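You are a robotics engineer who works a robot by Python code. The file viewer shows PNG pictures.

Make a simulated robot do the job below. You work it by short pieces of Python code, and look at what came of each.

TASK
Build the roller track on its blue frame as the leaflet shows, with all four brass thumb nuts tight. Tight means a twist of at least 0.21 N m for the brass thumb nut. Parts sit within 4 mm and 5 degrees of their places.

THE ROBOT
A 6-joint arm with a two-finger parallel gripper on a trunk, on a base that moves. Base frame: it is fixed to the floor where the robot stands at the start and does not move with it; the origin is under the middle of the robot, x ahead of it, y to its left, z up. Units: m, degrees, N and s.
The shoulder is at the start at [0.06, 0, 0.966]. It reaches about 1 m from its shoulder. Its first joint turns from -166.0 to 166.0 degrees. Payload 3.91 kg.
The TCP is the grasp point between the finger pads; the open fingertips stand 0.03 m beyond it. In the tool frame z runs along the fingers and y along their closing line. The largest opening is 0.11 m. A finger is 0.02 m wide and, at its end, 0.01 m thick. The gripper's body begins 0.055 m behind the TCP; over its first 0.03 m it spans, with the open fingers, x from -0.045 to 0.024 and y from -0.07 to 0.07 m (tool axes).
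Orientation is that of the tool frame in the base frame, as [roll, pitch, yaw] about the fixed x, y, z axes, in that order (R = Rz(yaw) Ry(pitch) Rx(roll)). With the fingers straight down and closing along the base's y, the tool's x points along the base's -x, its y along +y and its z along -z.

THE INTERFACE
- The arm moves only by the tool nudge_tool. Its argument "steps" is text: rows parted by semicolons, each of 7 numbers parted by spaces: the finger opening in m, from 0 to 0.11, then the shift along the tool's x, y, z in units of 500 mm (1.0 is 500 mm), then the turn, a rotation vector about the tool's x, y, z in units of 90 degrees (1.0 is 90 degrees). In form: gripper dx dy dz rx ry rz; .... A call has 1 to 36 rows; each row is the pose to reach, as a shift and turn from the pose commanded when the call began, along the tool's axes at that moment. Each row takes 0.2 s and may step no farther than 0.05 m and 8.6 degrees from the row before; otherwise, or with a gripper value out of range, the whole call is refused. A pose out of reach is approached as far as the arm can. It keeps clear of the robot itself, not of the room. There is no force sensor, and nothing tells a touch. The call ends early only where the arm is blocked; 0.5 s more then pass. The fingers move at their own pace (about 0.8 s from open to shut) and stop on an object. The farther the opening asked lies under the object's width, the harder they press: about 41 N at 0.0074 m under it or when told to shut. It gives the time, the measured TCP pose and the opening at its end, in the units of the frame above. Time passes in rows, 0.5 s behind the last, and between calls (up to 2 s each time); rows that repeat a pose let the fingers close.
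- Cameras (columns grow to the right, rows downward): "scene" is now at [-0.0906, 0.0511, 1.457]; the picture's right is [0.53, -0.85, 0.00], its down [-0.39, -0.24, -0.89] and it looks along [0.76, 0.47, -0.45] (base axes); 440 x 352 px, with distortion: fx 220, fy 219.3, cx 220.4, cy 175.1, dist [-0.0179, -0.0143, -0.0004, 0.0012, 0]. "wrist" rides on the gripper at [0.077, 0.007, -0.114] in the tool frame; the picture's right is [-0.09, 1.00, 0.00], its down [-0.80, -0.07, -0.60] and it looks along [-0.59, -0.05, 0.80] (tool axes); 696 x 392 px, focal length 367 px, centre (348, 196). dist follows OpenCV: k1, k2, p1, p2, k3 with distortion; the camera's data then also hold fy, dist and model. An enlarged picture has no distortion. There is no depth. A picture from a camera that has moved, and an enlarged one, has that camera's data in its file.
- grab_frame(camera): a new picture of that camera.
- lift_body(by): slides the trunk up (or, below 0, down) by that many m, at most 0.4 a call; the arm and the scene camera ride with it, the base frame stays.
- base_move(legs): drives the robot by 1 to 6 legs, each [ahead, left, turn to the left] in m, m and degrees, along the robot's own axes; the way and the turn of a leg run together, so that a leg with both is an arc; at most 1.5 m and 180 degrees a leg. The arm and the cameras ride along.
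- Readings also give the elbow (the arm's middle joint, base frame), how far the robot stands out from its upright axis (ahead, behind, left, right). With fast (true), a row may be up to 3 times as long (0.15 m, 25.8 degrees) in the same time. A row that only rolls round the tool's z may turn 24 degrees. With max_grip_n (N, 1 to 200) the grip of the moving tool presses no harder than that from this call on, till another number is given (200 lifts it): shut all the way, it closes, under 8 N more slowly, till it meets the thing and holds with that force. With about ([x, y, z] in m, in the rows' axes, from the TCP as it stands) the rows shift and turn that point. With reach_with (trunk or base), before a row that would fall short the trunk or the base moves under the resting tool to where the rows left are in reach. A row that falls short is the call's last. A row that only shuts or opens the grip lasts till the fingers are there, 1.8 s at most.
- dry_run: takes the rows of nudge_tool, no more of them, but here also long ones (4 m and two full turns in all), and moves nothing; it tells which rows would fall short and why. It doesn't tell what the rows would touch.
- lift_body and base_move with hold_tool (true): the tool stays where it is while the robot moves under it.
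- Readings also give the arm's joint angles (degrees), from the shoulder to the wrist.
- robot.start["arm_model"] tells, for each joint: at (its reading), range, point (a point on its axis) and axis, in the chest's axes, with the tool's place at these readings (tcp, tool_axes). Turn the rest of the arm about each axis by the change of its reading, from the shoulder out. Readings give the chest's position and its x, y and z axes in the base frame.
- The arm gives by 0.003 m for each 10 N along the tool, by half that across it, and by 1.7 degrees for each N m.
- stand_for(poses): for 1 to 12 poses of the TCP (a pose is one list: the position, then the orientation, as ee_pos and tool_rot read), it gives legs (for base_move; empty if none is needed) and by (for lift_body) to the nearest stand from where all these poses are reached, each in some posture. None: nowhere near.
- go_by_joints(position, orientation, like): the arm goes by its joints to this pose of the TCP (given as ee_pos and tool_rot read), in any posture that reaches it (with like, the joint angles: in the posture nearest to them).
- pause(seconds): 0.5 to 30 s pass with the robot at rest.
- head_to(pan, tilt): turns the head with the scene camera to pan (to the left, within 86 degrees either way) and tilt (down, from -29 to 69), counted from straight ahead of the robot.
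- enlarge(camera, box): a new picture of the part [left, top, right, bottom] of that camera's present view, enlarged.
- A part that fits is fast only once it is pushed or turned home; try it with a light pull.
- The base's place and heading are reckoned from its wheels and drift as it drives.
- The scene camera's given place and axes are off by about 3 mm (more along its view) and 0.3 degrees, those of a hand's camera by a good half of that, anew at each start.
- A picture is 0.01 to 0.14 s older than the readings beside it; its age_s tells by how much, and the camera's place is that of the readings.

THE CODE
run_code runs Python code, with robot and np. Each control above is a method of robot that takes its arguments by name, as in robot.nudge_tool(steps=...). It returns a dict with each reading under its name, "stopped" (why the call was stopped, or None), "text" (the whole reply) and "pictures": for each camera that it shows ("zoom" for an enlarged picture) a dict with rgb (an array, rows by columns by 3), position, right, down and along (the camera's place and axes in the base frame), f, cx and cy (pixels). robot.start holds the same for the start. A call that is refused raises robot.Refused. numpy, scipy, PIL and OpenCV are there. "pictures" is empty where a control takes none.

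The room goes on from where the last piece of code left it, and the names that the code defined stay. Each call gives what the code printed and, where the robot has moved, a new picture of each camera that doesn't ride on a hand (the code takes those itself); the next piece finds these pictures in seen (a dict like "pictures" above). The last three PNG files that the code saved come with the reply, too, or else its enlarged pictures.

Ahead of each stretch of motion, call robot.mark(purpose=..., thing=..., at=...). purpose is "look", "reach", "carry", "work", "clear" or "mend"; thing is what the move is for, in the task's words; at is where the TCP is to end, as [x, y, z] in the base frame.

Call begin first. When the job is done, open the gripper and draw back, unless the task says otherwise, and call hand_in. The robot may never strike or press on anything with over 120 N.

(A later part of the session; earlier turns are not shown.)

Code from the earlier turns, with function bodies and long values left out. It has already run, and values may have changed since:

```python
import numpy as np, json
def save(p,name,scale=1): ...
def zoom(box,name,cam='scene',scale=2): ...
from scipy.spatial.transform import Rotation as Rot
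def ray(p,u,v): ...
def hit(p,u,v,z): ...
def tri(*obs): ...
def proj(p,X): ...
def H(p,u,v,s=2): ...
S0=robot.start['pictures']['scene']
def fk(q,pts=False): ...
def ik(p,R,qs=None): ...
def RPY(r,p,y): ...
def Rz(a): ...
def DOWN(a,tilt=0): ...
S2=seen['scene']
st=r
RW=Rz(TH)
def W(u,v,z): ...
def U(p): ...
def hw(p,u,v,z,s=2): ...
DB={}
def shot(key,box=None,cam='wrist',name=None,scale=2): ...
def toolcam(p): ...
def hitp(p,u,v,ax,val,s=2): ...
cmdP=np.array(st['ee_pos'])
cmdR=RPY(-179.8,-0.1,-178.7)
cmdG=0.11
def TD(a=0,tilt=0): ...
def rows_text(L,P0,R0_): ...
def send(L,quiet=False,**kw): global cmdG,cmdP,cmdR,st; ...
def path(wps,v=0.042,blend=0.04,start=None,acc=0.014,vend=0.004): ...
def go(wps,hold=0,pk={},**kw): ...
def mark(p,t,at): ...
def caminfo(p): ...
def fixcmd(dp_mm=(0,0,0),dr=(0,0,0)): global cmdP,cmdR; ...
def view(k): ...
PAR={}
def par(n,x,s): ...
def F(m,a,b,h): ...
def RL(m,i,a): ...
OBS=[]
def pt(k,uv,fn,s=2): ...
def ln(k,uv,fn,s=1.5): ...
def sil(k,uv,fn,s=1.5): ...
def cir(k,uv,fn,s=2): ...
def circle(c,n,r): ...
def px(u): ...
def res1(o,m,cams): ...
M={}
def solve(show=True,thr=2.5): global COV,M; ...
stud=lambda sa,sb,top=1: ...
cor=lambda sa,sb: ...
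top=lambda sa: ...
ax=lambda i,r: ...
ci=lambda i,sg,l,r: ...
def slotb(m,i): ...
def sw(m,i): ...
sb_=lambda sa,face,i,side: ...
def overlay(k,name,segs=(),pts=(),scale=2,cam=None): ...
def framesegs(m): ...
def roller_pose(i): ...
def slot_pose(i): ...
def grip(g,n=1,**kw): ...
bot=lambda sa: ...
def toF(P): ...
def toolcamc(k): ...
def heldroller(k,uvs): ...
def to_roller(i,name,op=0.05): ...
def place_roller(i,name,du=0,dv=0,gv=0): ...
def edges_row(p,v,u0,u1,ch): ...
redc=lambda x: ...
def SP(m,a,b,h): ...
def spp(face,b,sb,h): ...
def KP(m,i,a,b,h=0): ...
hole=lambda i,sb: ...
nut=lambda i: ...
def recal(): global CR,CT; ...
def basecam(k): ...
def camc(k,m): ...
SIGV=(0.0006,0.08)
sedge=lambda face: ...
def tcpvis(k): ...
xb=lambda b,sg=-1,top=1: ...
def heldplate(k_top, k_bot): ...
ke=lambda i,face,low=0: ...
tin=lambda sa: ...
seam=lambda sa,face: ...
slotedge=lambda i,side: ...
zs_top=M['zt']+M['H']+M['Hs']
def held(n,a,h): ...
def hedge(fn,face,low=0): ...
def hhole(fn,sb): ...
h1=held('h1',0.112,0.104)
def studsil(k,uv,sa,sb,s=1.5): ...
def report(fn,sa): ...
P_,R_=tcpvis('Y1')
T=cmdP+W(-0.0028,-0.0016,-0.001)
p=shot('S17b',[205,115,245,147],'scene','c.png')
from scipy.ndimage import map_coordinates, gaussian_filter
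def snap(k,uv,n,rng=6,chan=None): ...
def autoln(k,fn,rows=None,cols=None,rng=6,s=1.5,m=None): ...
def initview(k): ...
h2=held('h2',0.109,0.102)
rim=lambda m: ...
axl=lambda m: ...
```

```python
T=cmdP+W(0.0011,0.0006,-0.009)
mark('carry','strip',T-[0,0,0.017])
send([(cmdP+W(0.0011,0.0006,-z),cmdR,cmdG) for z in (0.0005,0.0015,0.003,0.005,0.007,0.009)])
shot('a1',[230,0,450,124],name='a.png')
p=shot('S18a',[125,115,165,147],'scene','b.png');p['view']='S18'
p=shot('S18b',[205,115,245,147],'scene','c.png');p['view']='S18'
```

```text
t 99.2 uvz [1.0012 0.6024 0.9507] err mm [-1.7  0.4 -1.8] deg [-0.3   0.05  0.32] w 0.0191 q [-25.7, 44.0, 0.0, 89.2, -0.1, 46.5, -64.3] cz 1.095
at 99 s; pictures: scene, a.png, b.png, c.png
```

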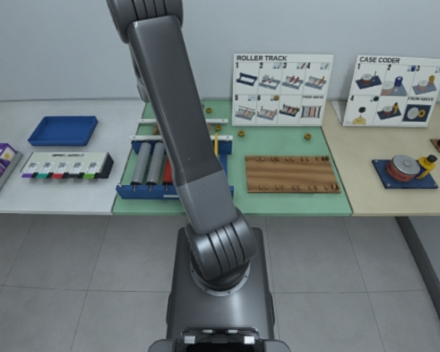

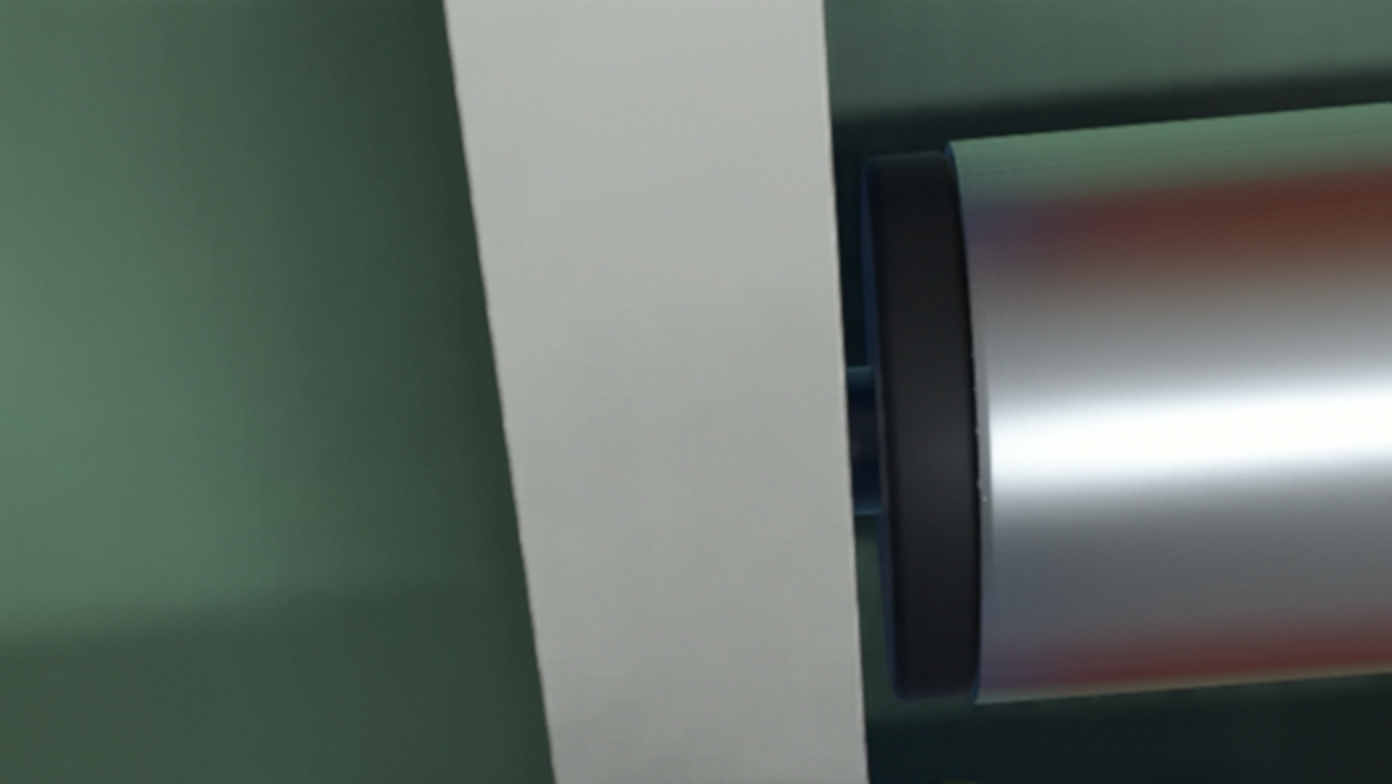

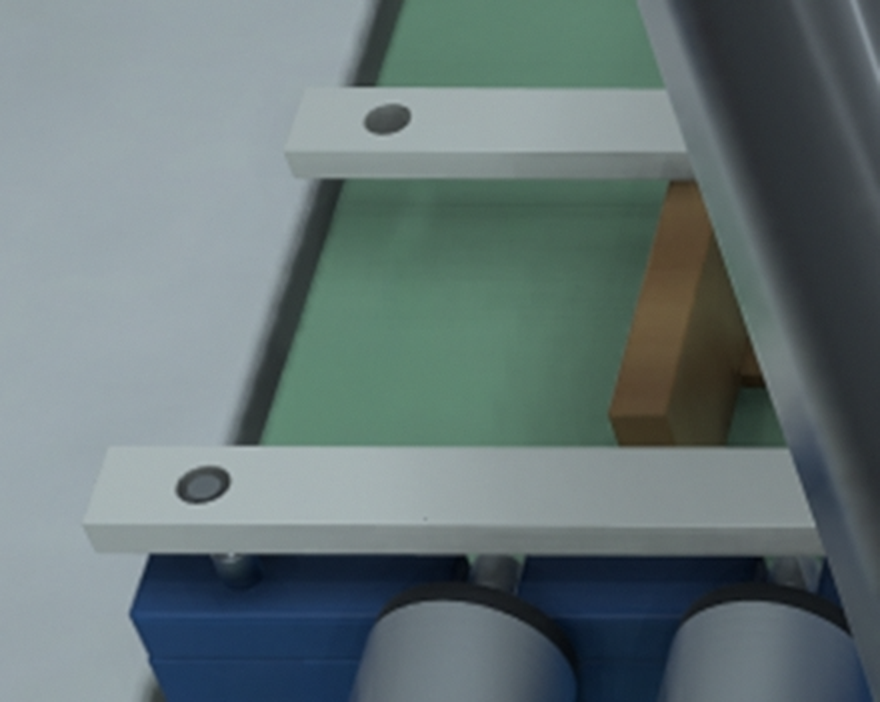

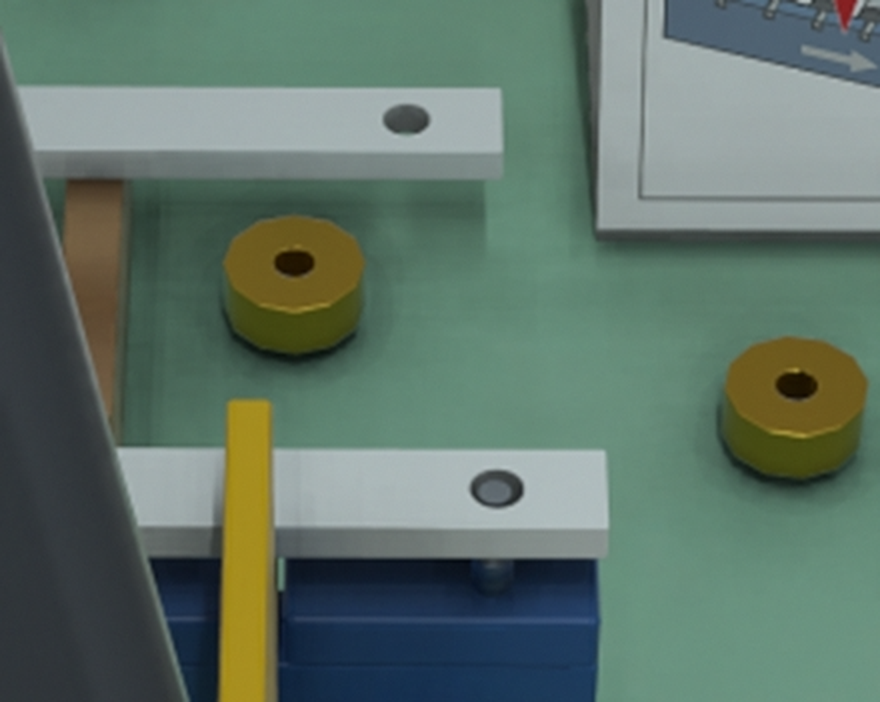

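```python
K1cmd=U(cmdP).copy();K1R=cmdR.copy()
T=cmdP+[0,0,-0.0146]
mark('carry','strip',T)
go([(T,None,None,0.005)])
mark('clear','strip',np.r_[cmdP[:2],0.975]);grip(0.030,quiet=True)
G2=W(M['ku1']+0.0015,M['kv1']+0.0002,0.9013)
mark('reach','second strip',G2)
go([(np.r_[cmdP[:2],0.975],None,0.034,0.02),(np.r_[G2[:2],0.975],None,0.036,0.035),(G2,None,0.036,0.018)],pk=dict(blend=0.025))
shot('b1',[230,0,450,124],name='a.png');shot('b2',[350,0,696,250],name='b.png');shot('b3',[220,110,460,245])
p=shot('S19a',[110,110,240,214],'scene','c.png');p['view']='S19'
```

```text
t 100.1 uvz [1.0017 0.6022 0.9365] err mm [-1.1  0.1 -1.4] deg [-0.2  -0.05  0.22] w 0.0191 q [-25.7, 45.4, 0.0, 89.7, -0.1, 44.5, -64.2] cz 1.0951  
t 104.0 uvz [1.1612 0.6182 0.9011] err mm [-1.6 -0.3 -0.2] deg [-0.4  -0.15  0.22] w 0.0361 q [-20.9, 63.7, 0.0, 56.6, -0.2, 59.3, -68.9] cz 1.0951
at 104 s; pictures: scene, a.png, b.png, c.png
```

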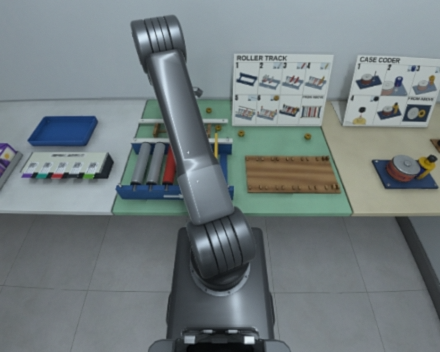

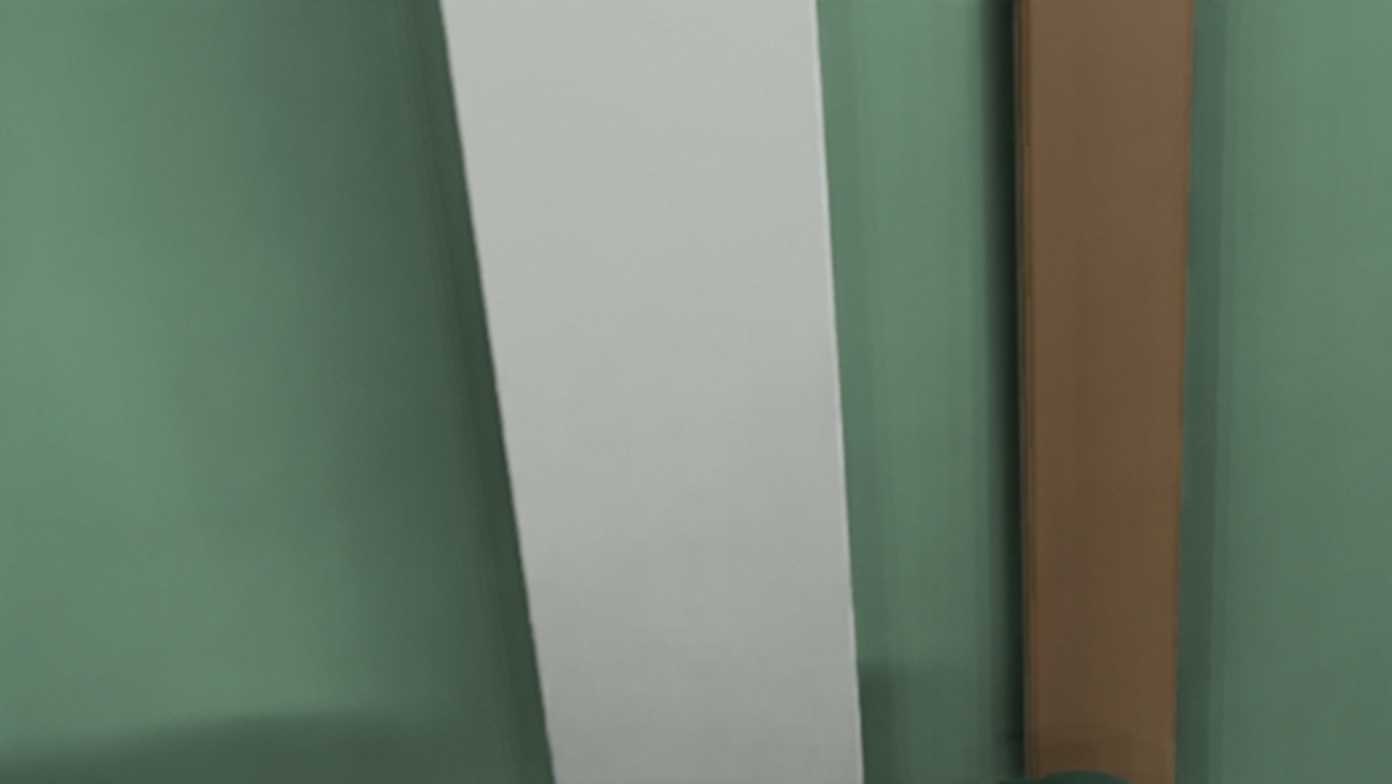

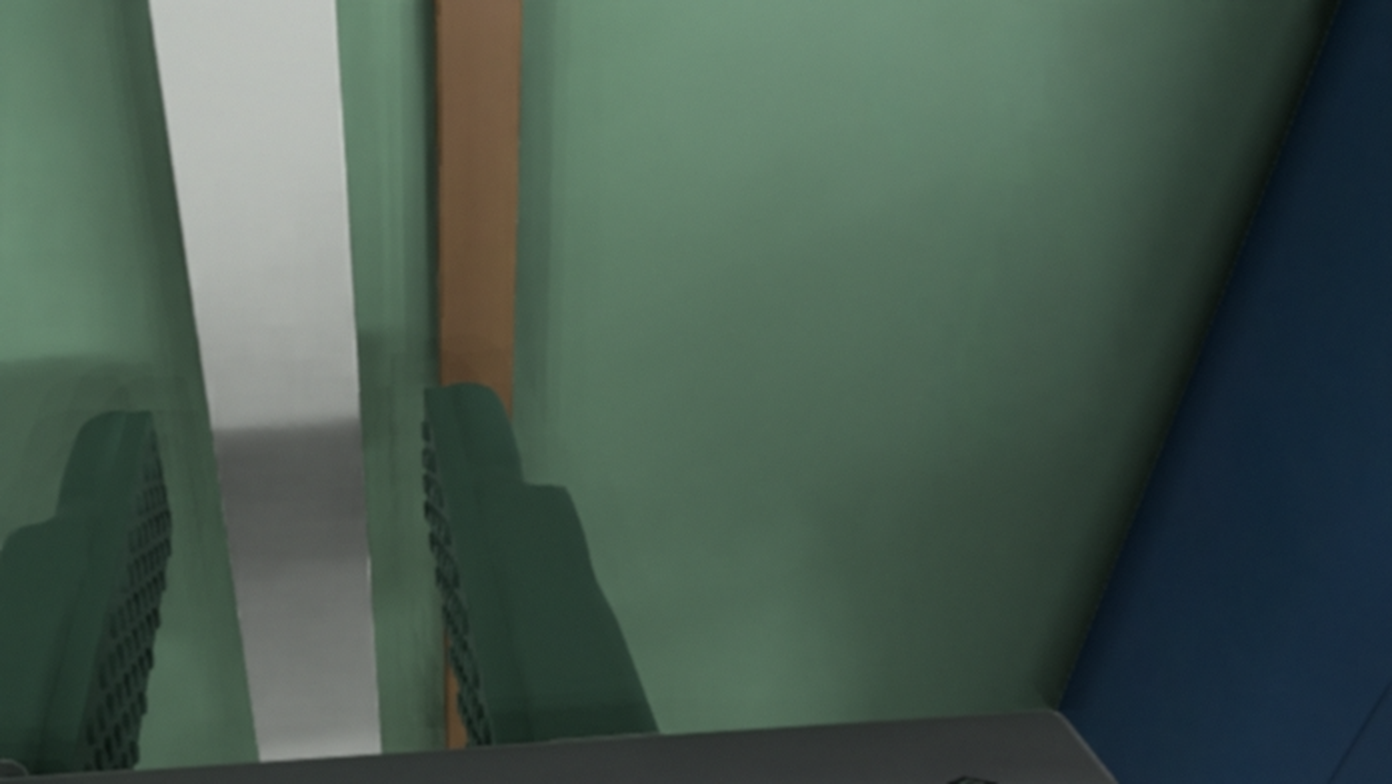

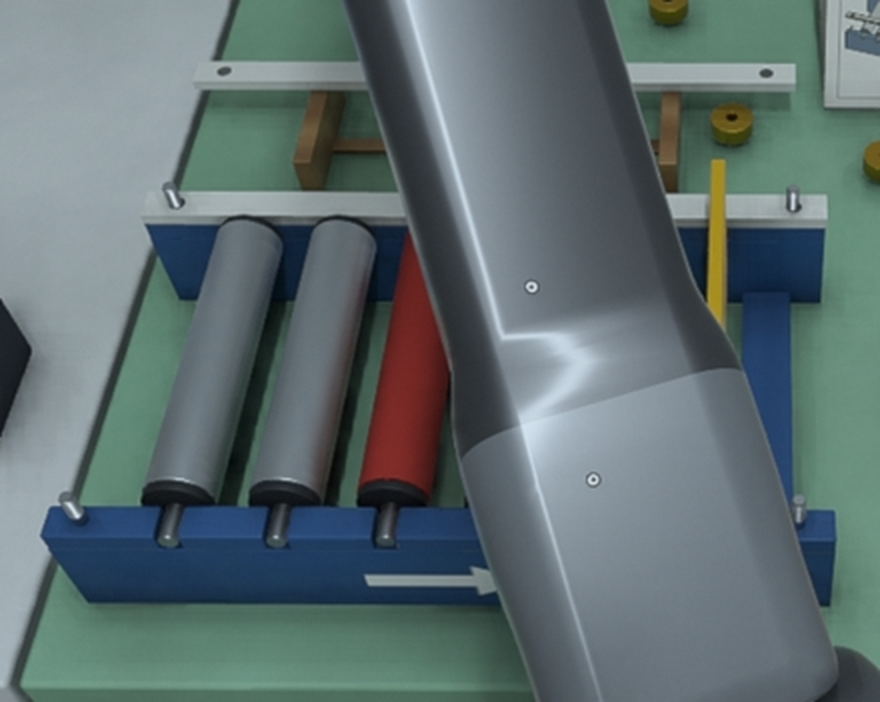

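```python
mark('reach','second strip',cmdP);grip(0.008)
shot('c1',[230,0,450,124])
print([snap('c1',uv,(1,0),10) for uv in [(445,10),(824,10),(555,770),(868,770)]],[snap('Y1',uv,(1,0),10) for uv in [(445,10),(824,10),(555,770),(868,770)]])
Cf=F(M,-M['A'],0,0)
hov=W(Cf[0]+0.0005,Cf[1]-0.0005,zs_top+0.0045+0.0315+0.0005)
mark('carry','second strip',hov-[0,0,0.027])
go([(np.r_[cmdP[:2],1.02],None,None,0.025),(np.r_[hov[:2],1.02]+W(-0.008,0,0),None,None,0.036),(hov+W(-0.004,0,0.012),None,None,0.014),(hov,None,None,0.005)],pk=dict(blend=0.022))
shot('d0',name='a.png')
p=shot('S20a',[108,160,148,192],'scene','b.png');p['view']='S20'
p=shot('S20b',[205,160,245,192],'scene','c.png');p['view']='S20'
```

```text
t 104.7 uvz [1.1612 0.6179 0.901 ] err mm [-1.7 -0.6 -0.3] deg [-0.5  -0.05  0.32] w 0.0194 q [-20.9, 63.7, 0.0, 56.6, -0.2, 59.3, -68.9] cz 1.095  
[(np.float64(445.0), np.float64(10.0)), (np.float64(819.2), np.float64(10.0)), (np.float64(555.1), np.float64(770.0)), (np.float64(865.0), np.float64(770.0))] [(np.float64(445.3), np.float64(10.0)), (np.float64(823.9), np.float64(10.0)), (np.float64(553.3), np.float64(770.0)), (np.float64(866.6), np.float64(770.0))]
t 109.6 uvz [0.7803 0.6024 0.9615] err mm [-1.5 -2.2 -1.3] deg [-0.4   0.15  0.12] w 0.0189 q [-44.5, 26.6, 0.0, 122.8, -0.1, 30.6, -45.2] cz 1.0949
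at 110 s; pictures: scene, a.png, b.png, c.png
```

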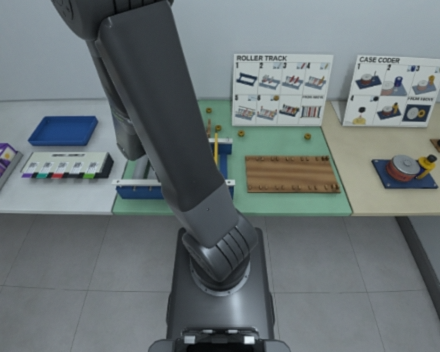

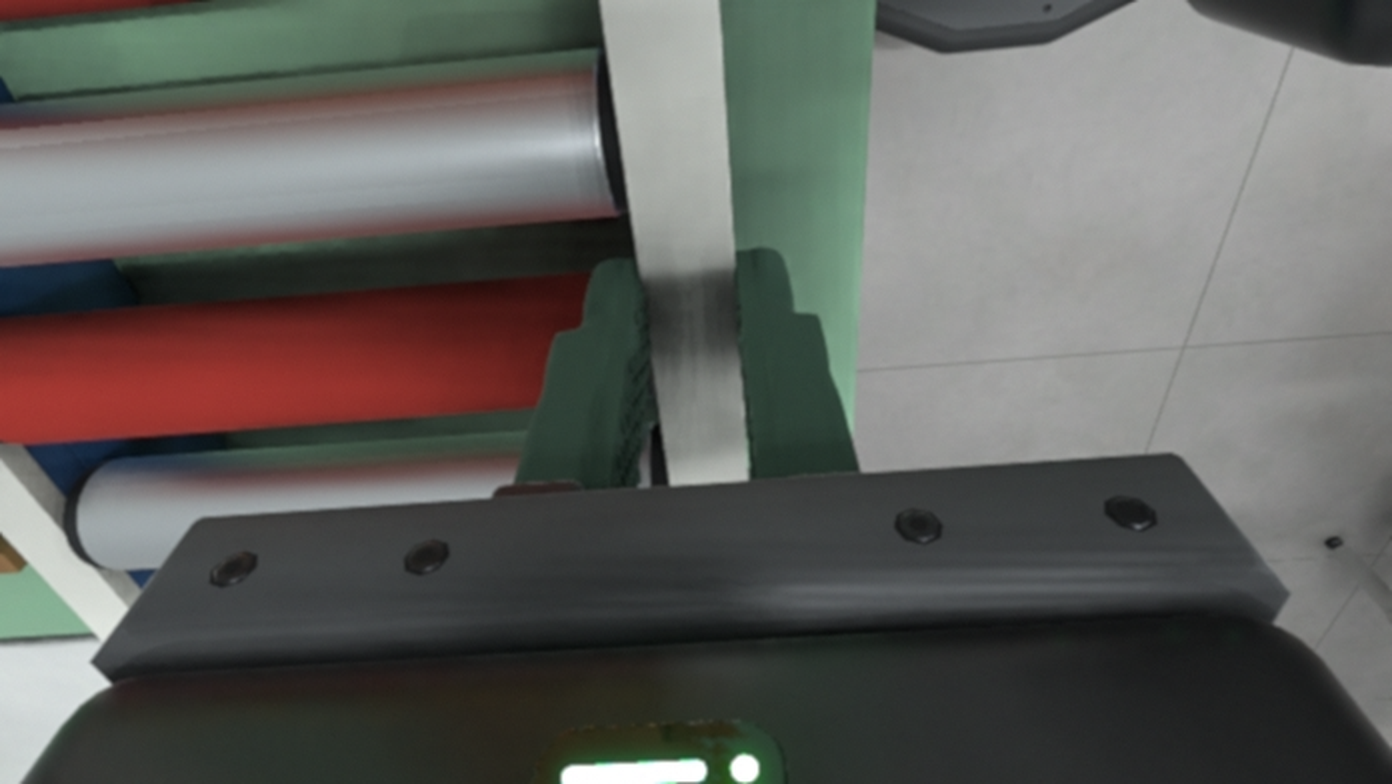

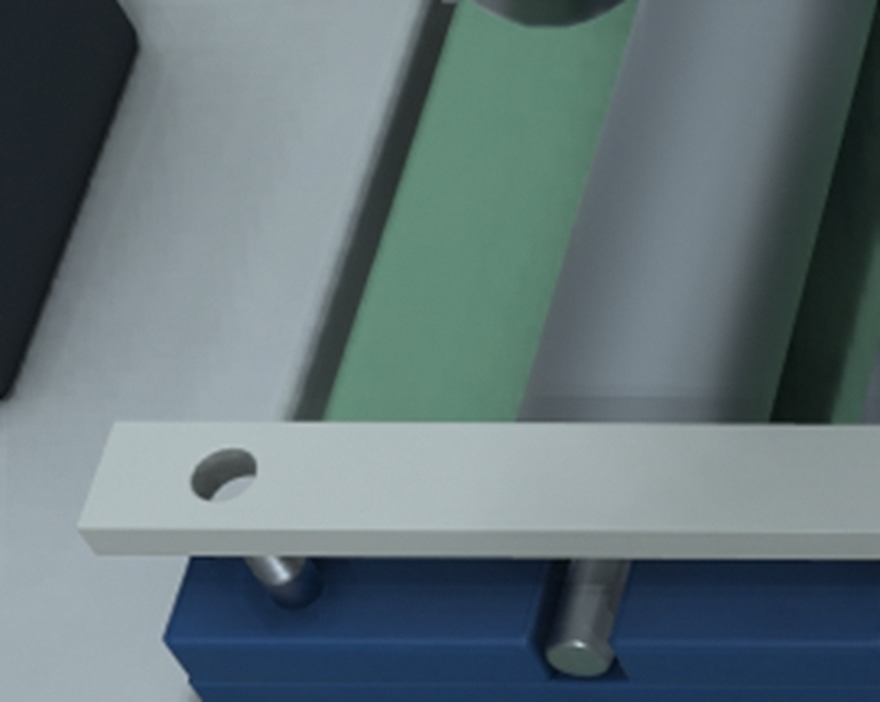

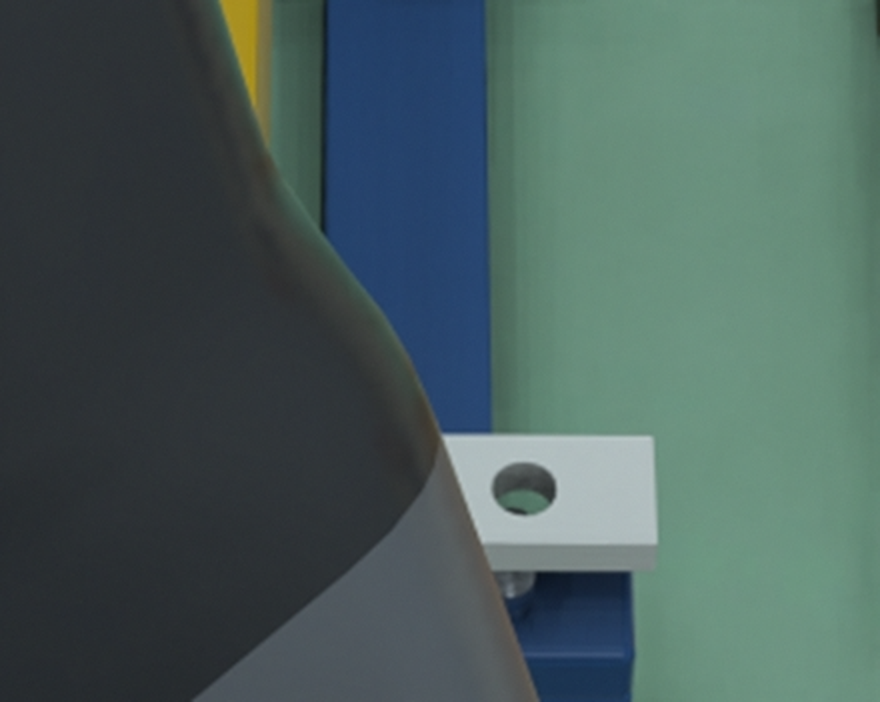

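```python
shot('d1',[230,0,450,124],name='a.png');shot('d2',[0,110,200,330],name='b.png');shot('d3',[250,120,470,244])
p=shot('S20c',[200,178,240,210],'scene','c.png');p['view']='S20'
```

```text
at 110 s; pictures: a.png, b.png, c.png
```

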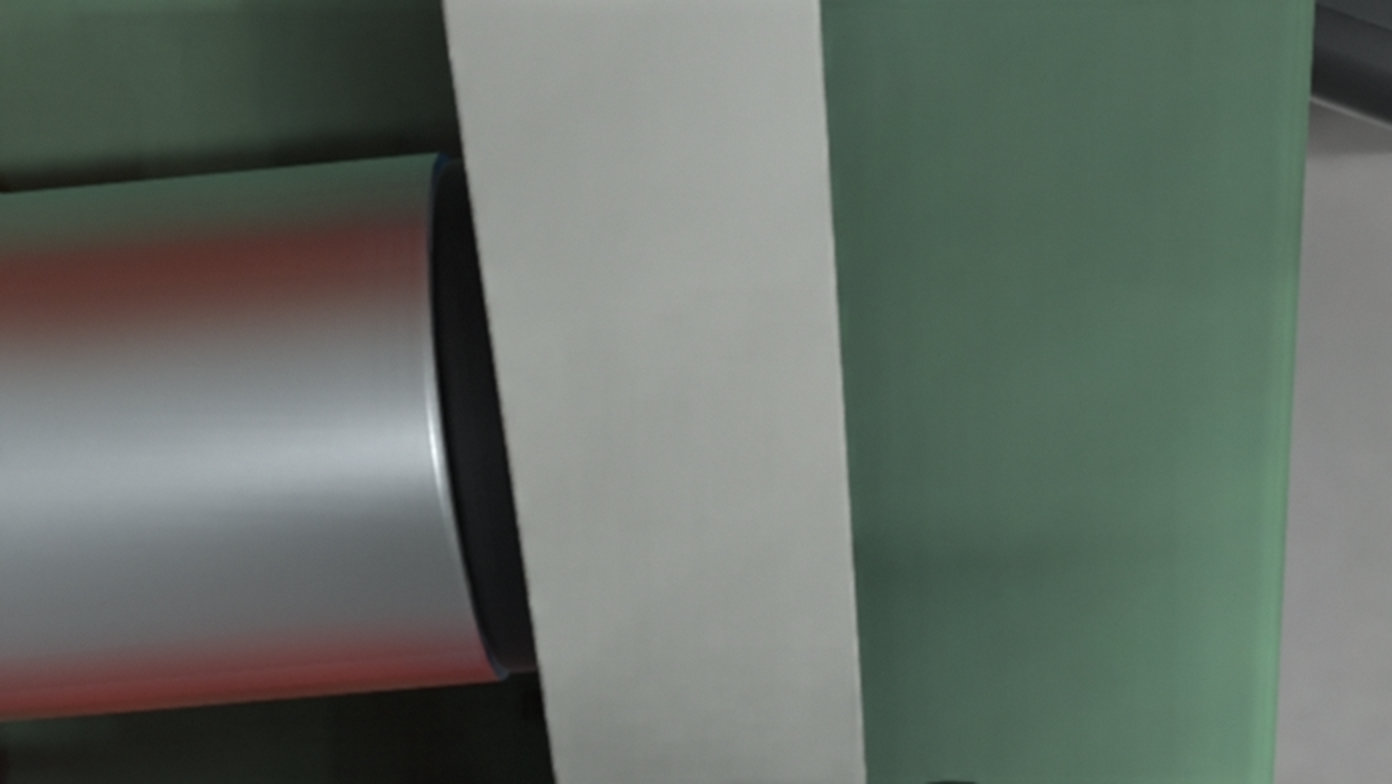

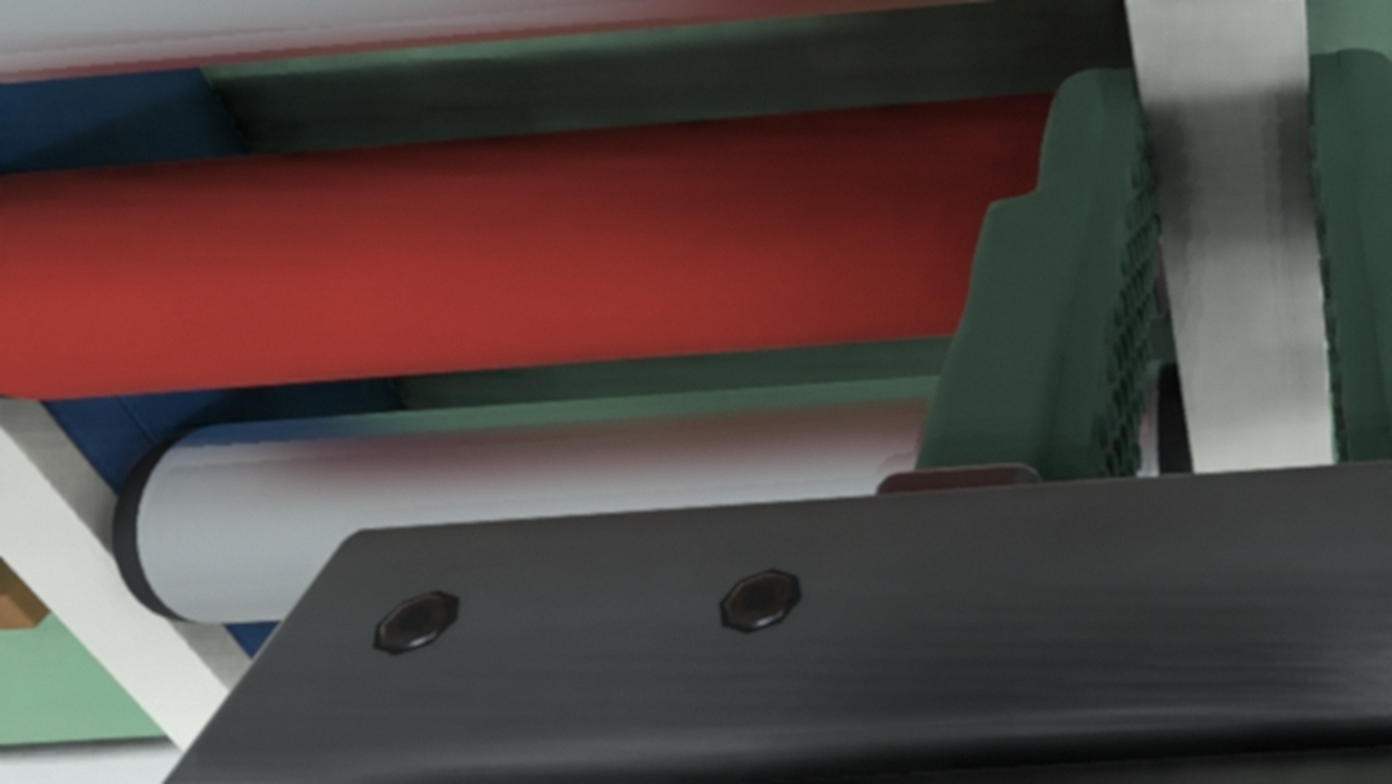

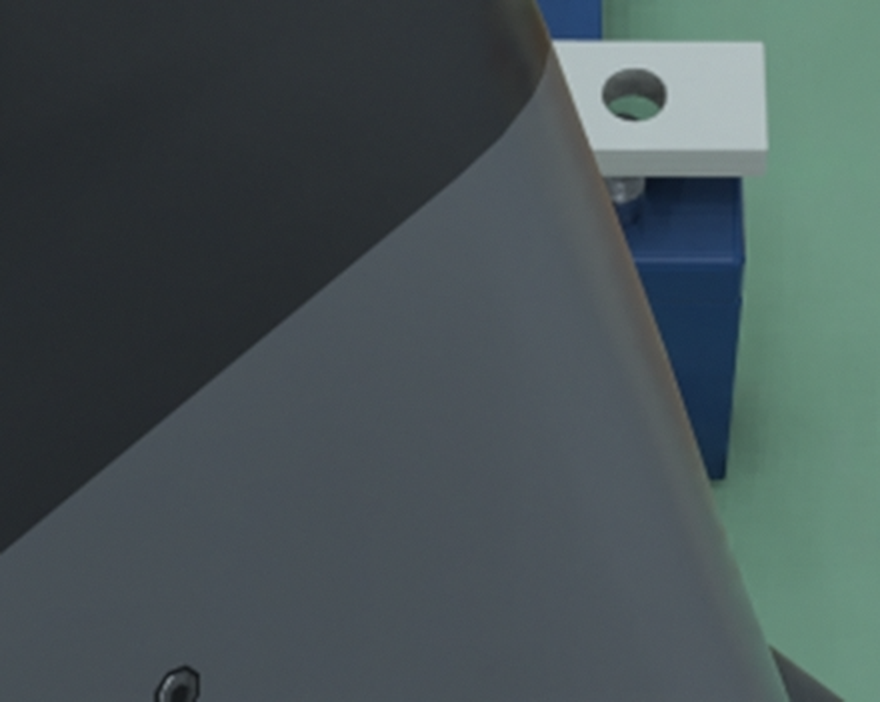

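```python
h3=held('h3',-0.111,0.103)
pt('S20a',(224,475),hhole(h3,1),1.5);pt('S20b',(524,489),hhole(h3,-1),1.5);pt('S20c',(635,95),hhole(h3,-1),1.5)
for k,uv,a in [('S20a',(200,422),(1,)),('S20a',(800,425),(1,)),('S20a',(150,555),(-1,1)),('S20a',(800,559),(-1,1)),('S20b',(560,435),(1,)),('S20b',(600,570),(-1,1))]: ln(k,snap(k,uv,(0,1),3),hedge(h3,*a),1.5)
for k,uv,a in [('d1',(445,10),(1,)),('d1',(555,770),(1,)),('d1',(819,10),(-1,)),('d1',(865,770),(-1,)),('d2',(1192,460),(1,)),('d2',(1335,450),(-1,))]: ln(k,snap(k,uv,(1,0),3),hedge(h3,*a),1.5)
pt('S20c',(725,479),cor(-1,-1),2);studsil('S20c',(645,186),-1,-1);studsil('S20a',(257,572),-1,1,2);studsil('S20a',(307,566),-1,1,2)
ln('S20a',(400,684),seam(-1,-1),1.5);ln('S20a',(760,686),seam(-1,-1),2);pt('S20a',(587,681),sb_(-1,-1,1,0),3);pt('S20a',(187,682),lambda m:F(m,-m['A']-m['T']/2,m['L'],m['H']-m['D']),2.5)
ln('S20b',snap('S20b',(487,60),(1,0),3),xb('bc'),2);ln('S20b',snap('S20b',(492,410),(1,0),3),xb('bc'),2)
par('dl',0,0.0003)
rimf=lambda m:(rim(m)[0]+[-2*m['Lb']+m['dl'],m['dlv'],0],np.array([1.,0,0]),m['R']);par('dlv',0.0009,0.0015)
for uv in [(432,280),(447,480)]: cir('d1',snap('d1',uv,(1,0),3),rimf,2)
for uv in [(400,156),(460,684)]: sil('d1',snap('d1',uv,(0,1),3),lambda m:(rimf(m)[0],rimf(m)[0]+[.1,-0.0005,0],m['R']),2)
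ln('d2',(212,88),bot(1),2.5);ln('d2',(243,145),bot(1),2.5);ln('d2',(398,395),bot(1),3);ln('d2',(135,418),seam(1,-1),2)
solve(show=['h3','dl'])
report(h3,-1)
P_,R_=tcpvis('d1');print(toF(P_),toF(U(cmdP)),Rot.from_matrix(R_@(RW.T@TD(90+np.degrees(M['fy']))).T).as_rotvec(degrees=True),R_.T@(h3(M,0,0)-P_))
```

```text
cost 248.67620604160987 n 553
big ('W2', 'l', (1163, 15)) [5.6]
h3a=-110.4±0.3, h3b=-1.2±0.3, h3h=102.8±0.5, h3y=-0.5±1.8, h3p=1.0±2.9, dl=-0.3±0.3, dlv=-0.1±0.7
hole minus stud top (a,b,h of underside) mm [-0.51 -1.23  3.56]
hole minus stud top (a,b,h of underside) mm [-0.31 -1.11  3.93]
[-0.1106 -0.0024  0.1262] [-0.1096 -0.0005  0.1277] [-0.1092 -0.0382  0.0128] [-0.0013 -0.0002  0.0234]
at 110 s; pictures: none, as the robot has not moved
```

```python
mark('carry','second strip',cmdP-[0,0,0.026])
send([(cmdP+W(0.0002,0.001,-z),cmdR,cmdG) for z in (0.0005,0.0015,0.003,0.005,0.007,0.0095)])
shot('e1',[230,0,450,124],name='a.png')
p=shot('S21a',[108,160,148,192],'scene','b.png');p['view']='S21'
p=shot('S21b',[205,160,245,192],'scene','c.png');p['view']='S21'
```

```text
t 111.1 uvz [0.7804 0.6047 0.9518] err mm [-1.6 -0.9 -1.5] deg [-0.4   0.05  0.12] w 0.0189 q [-44.8, 28.5, 0.0, 123.1, -0.4, 28.3, -44.7] cz 1.0949
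at 111 s; pictures: scene, a.png, b.png, c.png
```

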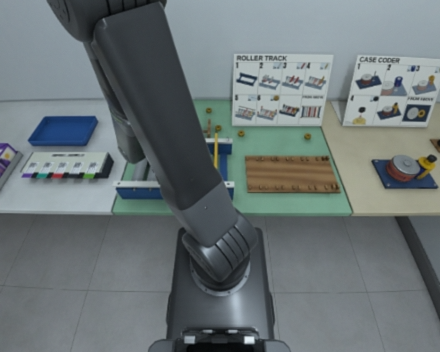

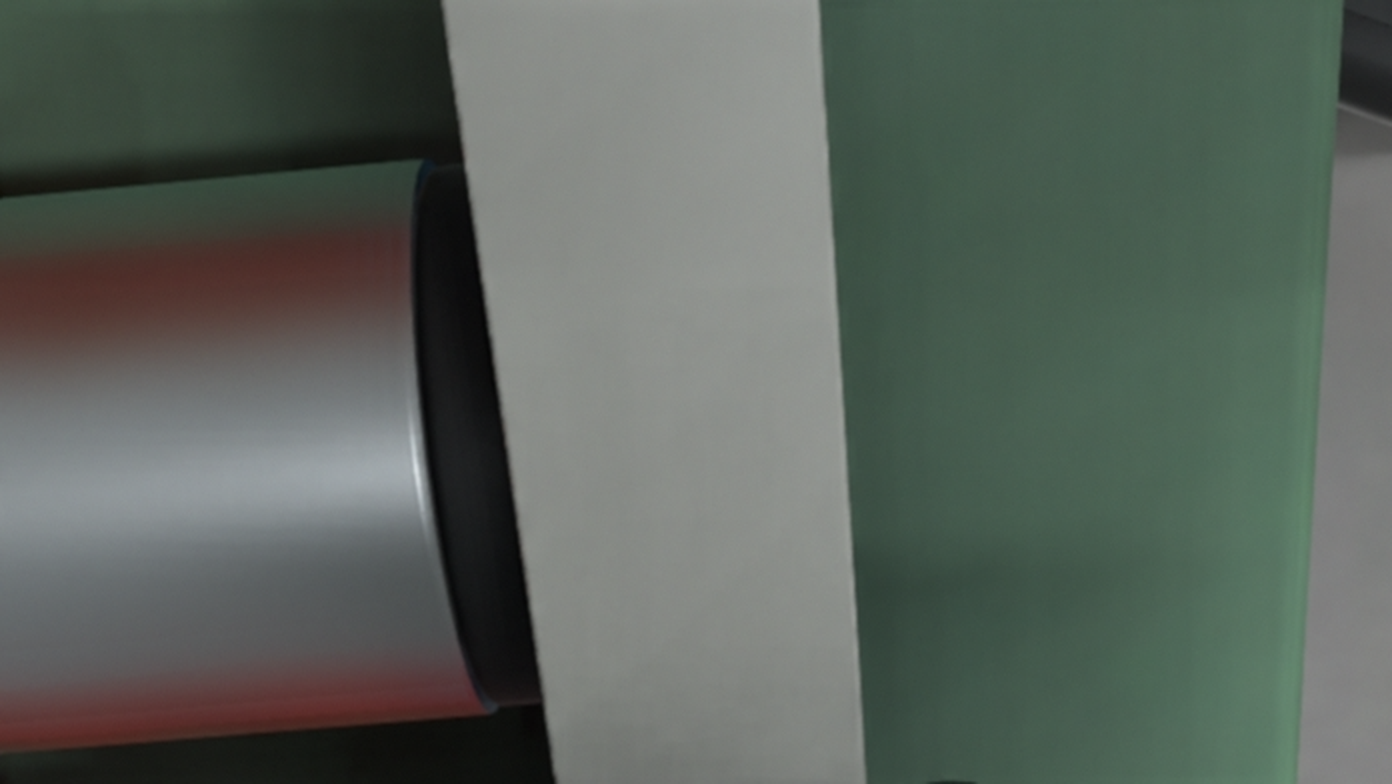

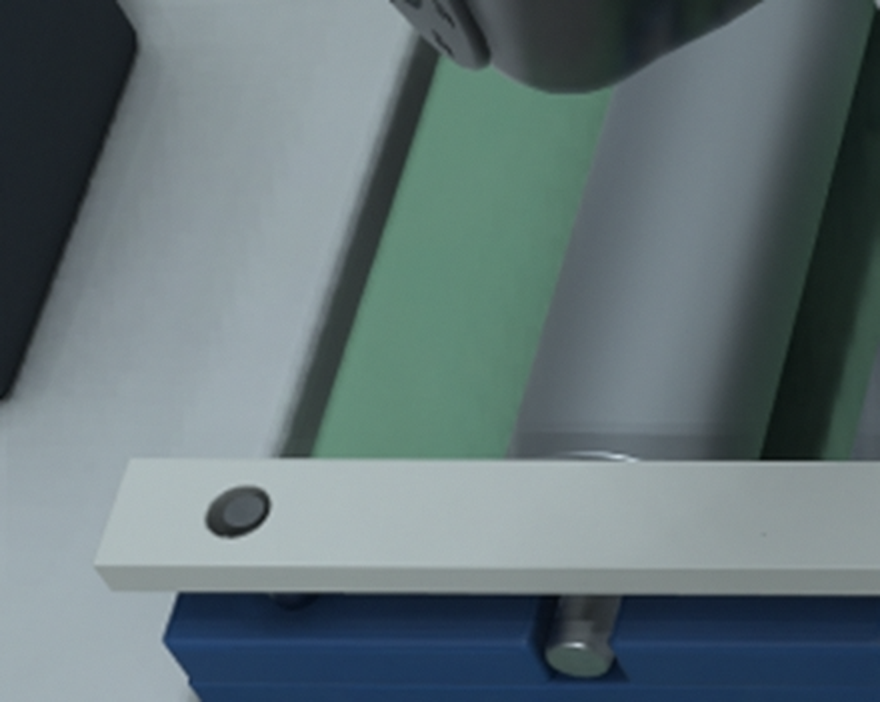

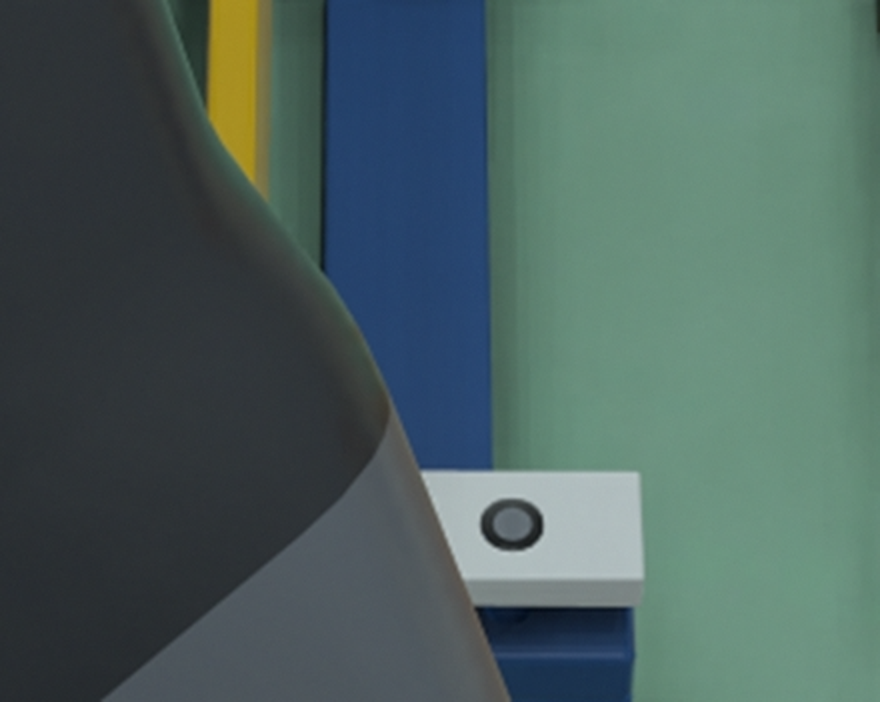

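```python
T=cmdP+W(0,-0.0003,-0.0158)
mark('carry','second strip',T)
go([(T,None,None,0.005)])
c=camc('zJ',M)
S=dict(S2);o,d=ray(S,233.5,54.5);o=U(o);d=U(d)
print('leaflet top-left if same v',o+d*(0.391-o[1])/d[1])
o,d=ray(S,333,54.5);o=U(o);d=U(d);o2,d2=ray(S,322.5,126.5);b=U(hit(S,322.5,126.5,M['zt']));print('bottom right',b,'top right',o+d*(b[1]-o[1])/d[1])
X,e=tri((S0,273,123.5),(S2,233.5,54.5));print(U(X),e)
from scipy.spatial import ConvexHull
def brass(im):
    im=im.astype(float);return (im[...,0]>1.9*im[...,2]+6)&(im[...,0]>0.92*im[...,1])
def nutpoly(c,x,Rn=0.0148,Hn=0.016,ztop=None):
    a=x[2]+np.arange(12)*np.pi/6;P=np.stack([x[0]+Rn*np.cos(a),x[1]+Rn*np.sin(a),np.full(12,ztop)],1)
    return P,P-[0,0,Hn]
def fitnut(k,x0,ztop,c=None,name=None,Hn=0.016):
    """12-gon fitted to the far and side edges of the top face and the hole"""
    c=c or camc(k,M);best=None
    im=gaussian_filter(DB[k]['rgb'].astype(float),(0.8,0.8,0));gy,gx=np.gradient(im,axis=(0,1))
    def score(x):
        P,B=nutpoly(c,x,x[3],Hn,ztop);q=proj(c,P)-0.5;s=0
        for i in range(12):
            a,b=q[i],q[(i+1)%12];n=np.array([b[1]-a[1],a[0]-b[0]]);n/=np.linalg.norm(n);t=a+np.outer(np.linspace(.08,.92,8),b-a)
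            g=np.stack([n[0]*map_coordinates(gx[...,j],[t[:,1],t[:,0]],order=1)+n[1]*map_coordinates(gy[...,j],[t[:,1],t[:,0]],order=1) for j in range(3)])
            s+=np.sqrt(np.linalg.norm(g,axis=0)).sum()
        return -s
    from scipy.optimize import minimize
    for ph in np.radians([0,7.5,15,22.5]):
        x=np.array([x0[0],x0[1],ph,0.0148]);sc=np.array([.0004,.0004,.06,.0002])
        r=minimize(lambda y:score(x+y*sc),np.zeros(4),method='Nelder-Mead',options=dict(initial_simplex=np.r_[np.zeros((1,4)),np.eye(4)],xatol=.02,fatol=.02))
        if best is None or r.fun<best[0]: best=(r.fun,x+r.x*sc)
    x=best[1]
    if name: P,B=nutpoly(c,x,x[3],Hn,ztop);overlay(k,name,[np.r_[P,P[:1]]],[np.array([x[0],x[1],ztop])],cam=c)
    return x[:2],np.degrees(x[2])%30,x[3]
zn=M['zt']+M['Hn']
print(fitnut('P1',(M['nu3'],M['nv3']),zn,name='a.png'),M['nu3'],M['nv3'])
print(fitnut('S16b',(M['nu3'],M['nv3']),zn),fitnut('S16b',(M['nu1'],M['nv1']),zn,name='b.png'),fitnut('A2',(M['nu1'],M['nv1']),zn))
```

```text
t 112.2 uvz [0.7802 0.6043 0.9431] err mm [-1.8 -1.   5.6] deg [-0.4  -0.15  0.22] w 0.0189 q [-44.9, 30.3, 0.0, 123.4, -0.7, 26.1, -44.3] cz 1.0954  
leaflet top-left if same v [1.3837 0.391  1.0726]
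bottom right [ 1.1769 -0.04    0.8352] top right [ 1.3528 -0.04    1.0916]
[1.2872 0.3958 1.1195] [0.001618719935061189, 0.0016187199350612123]
(array([1.1092, 0.353 ]), np.float64(4.2207159112029835), np.float64(0.014986252503572169)) 1.1090038323607487 0.3526774442553893
(array([1.1083, 0.3526]), np.float64(4.572786737026526), np.float64(0.01504189694638886)) (array([1.1454, 0.4568]), np.float64(0.2204174247213587), np.float64(0.015160843395186304)) (array([1.145 , 0.4572]), np.float64(0.051983970652326406), np.float64(0.014936451922452904))
at 112 s; pictures: scene, a.png, b.png
```

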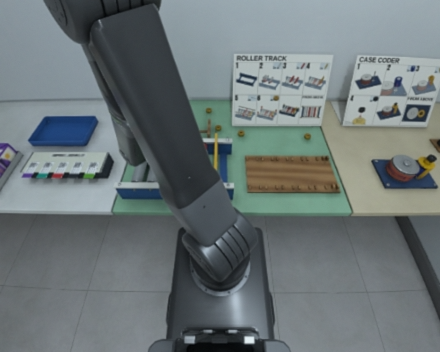

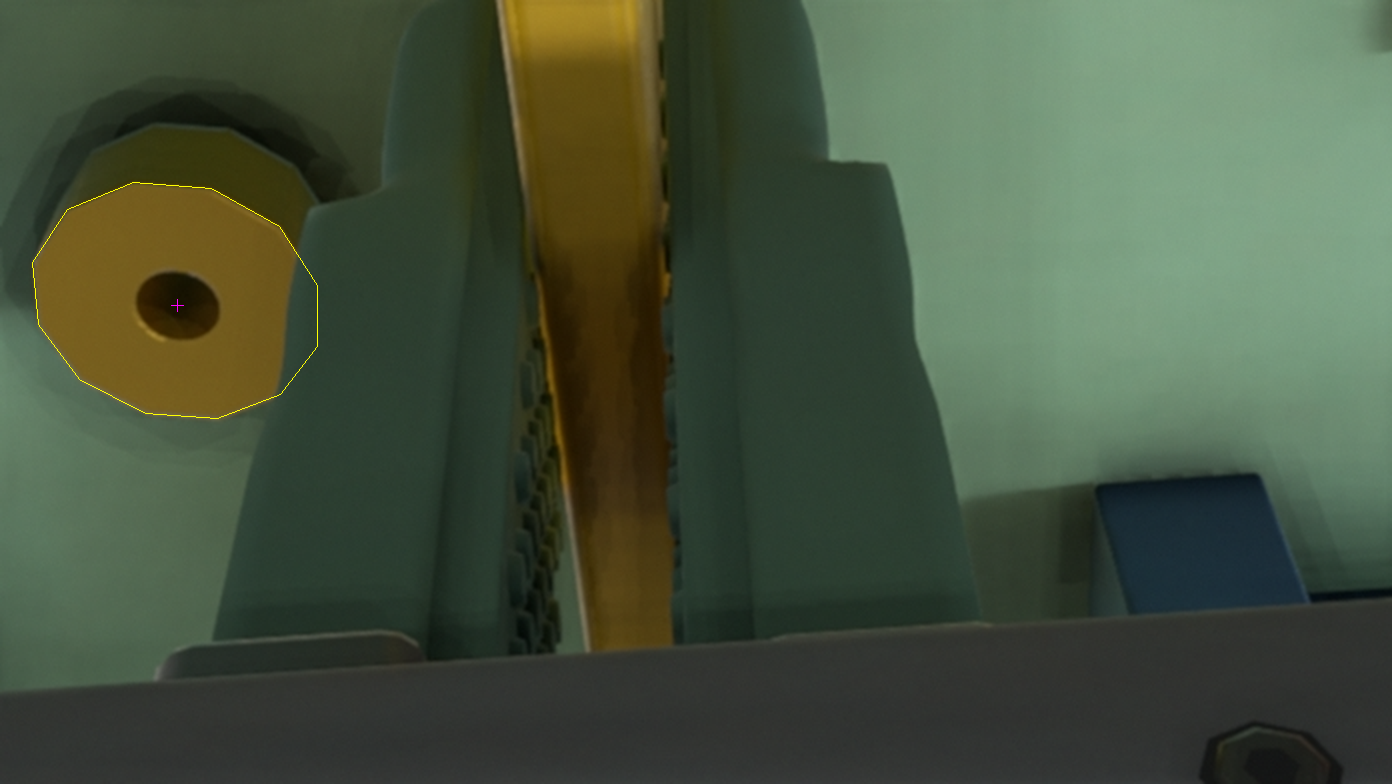

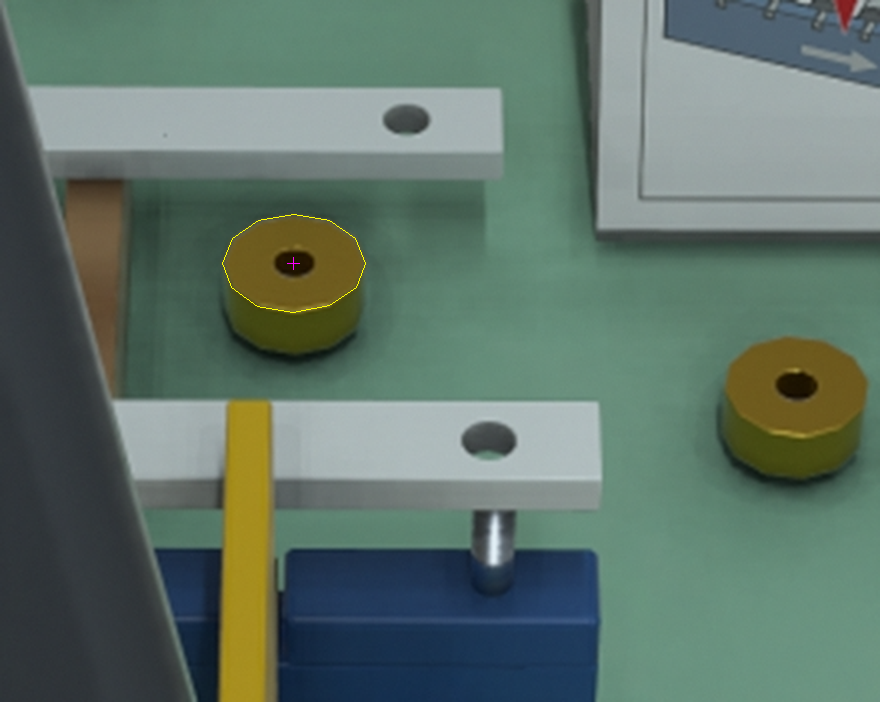

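```python
print(st['text'])
shot('f0',name='a.png')
p=shot('S22a',[108,165,158,205],'scene','b.png');p['view']='S22'
p=shot('S22b',[205,160,245,192],'scene','c.png');p['view']='S22'
```

```text
t: 112.2
ee_pos: [0.7304, 0.6637, 0.9431]
tool_rot: [-179.6, -0.1, -85.7]
gripper_width: 0.0189
joint angles: [-44.9, 30.3, 0.0, 123.4, -0.7, 26.1, -44.3]
elbow: [0.6036, 0.6215, 1.4955]
joints allow a turn about the tool's z of: [210.0, -120.0]
trunk travel left (down, up): [-0.511, 0.029]
robot x, y, heading: [0.4349, 0.4834, 4.4]
stands out: [0.368, 0.28, 0.28, 0.28]
chest position: [0.4313, 0.4827, 1.0954]
chest axes: [[0.997, 0.0775, 0.0002], [-0.0775, 0.997, -0.0004], [-0.0002, 0.0004, 1.0]]
head pan, tilt: [0.0, 54.1]
at 112 s; pictures: a.png, b.png, c.png
```

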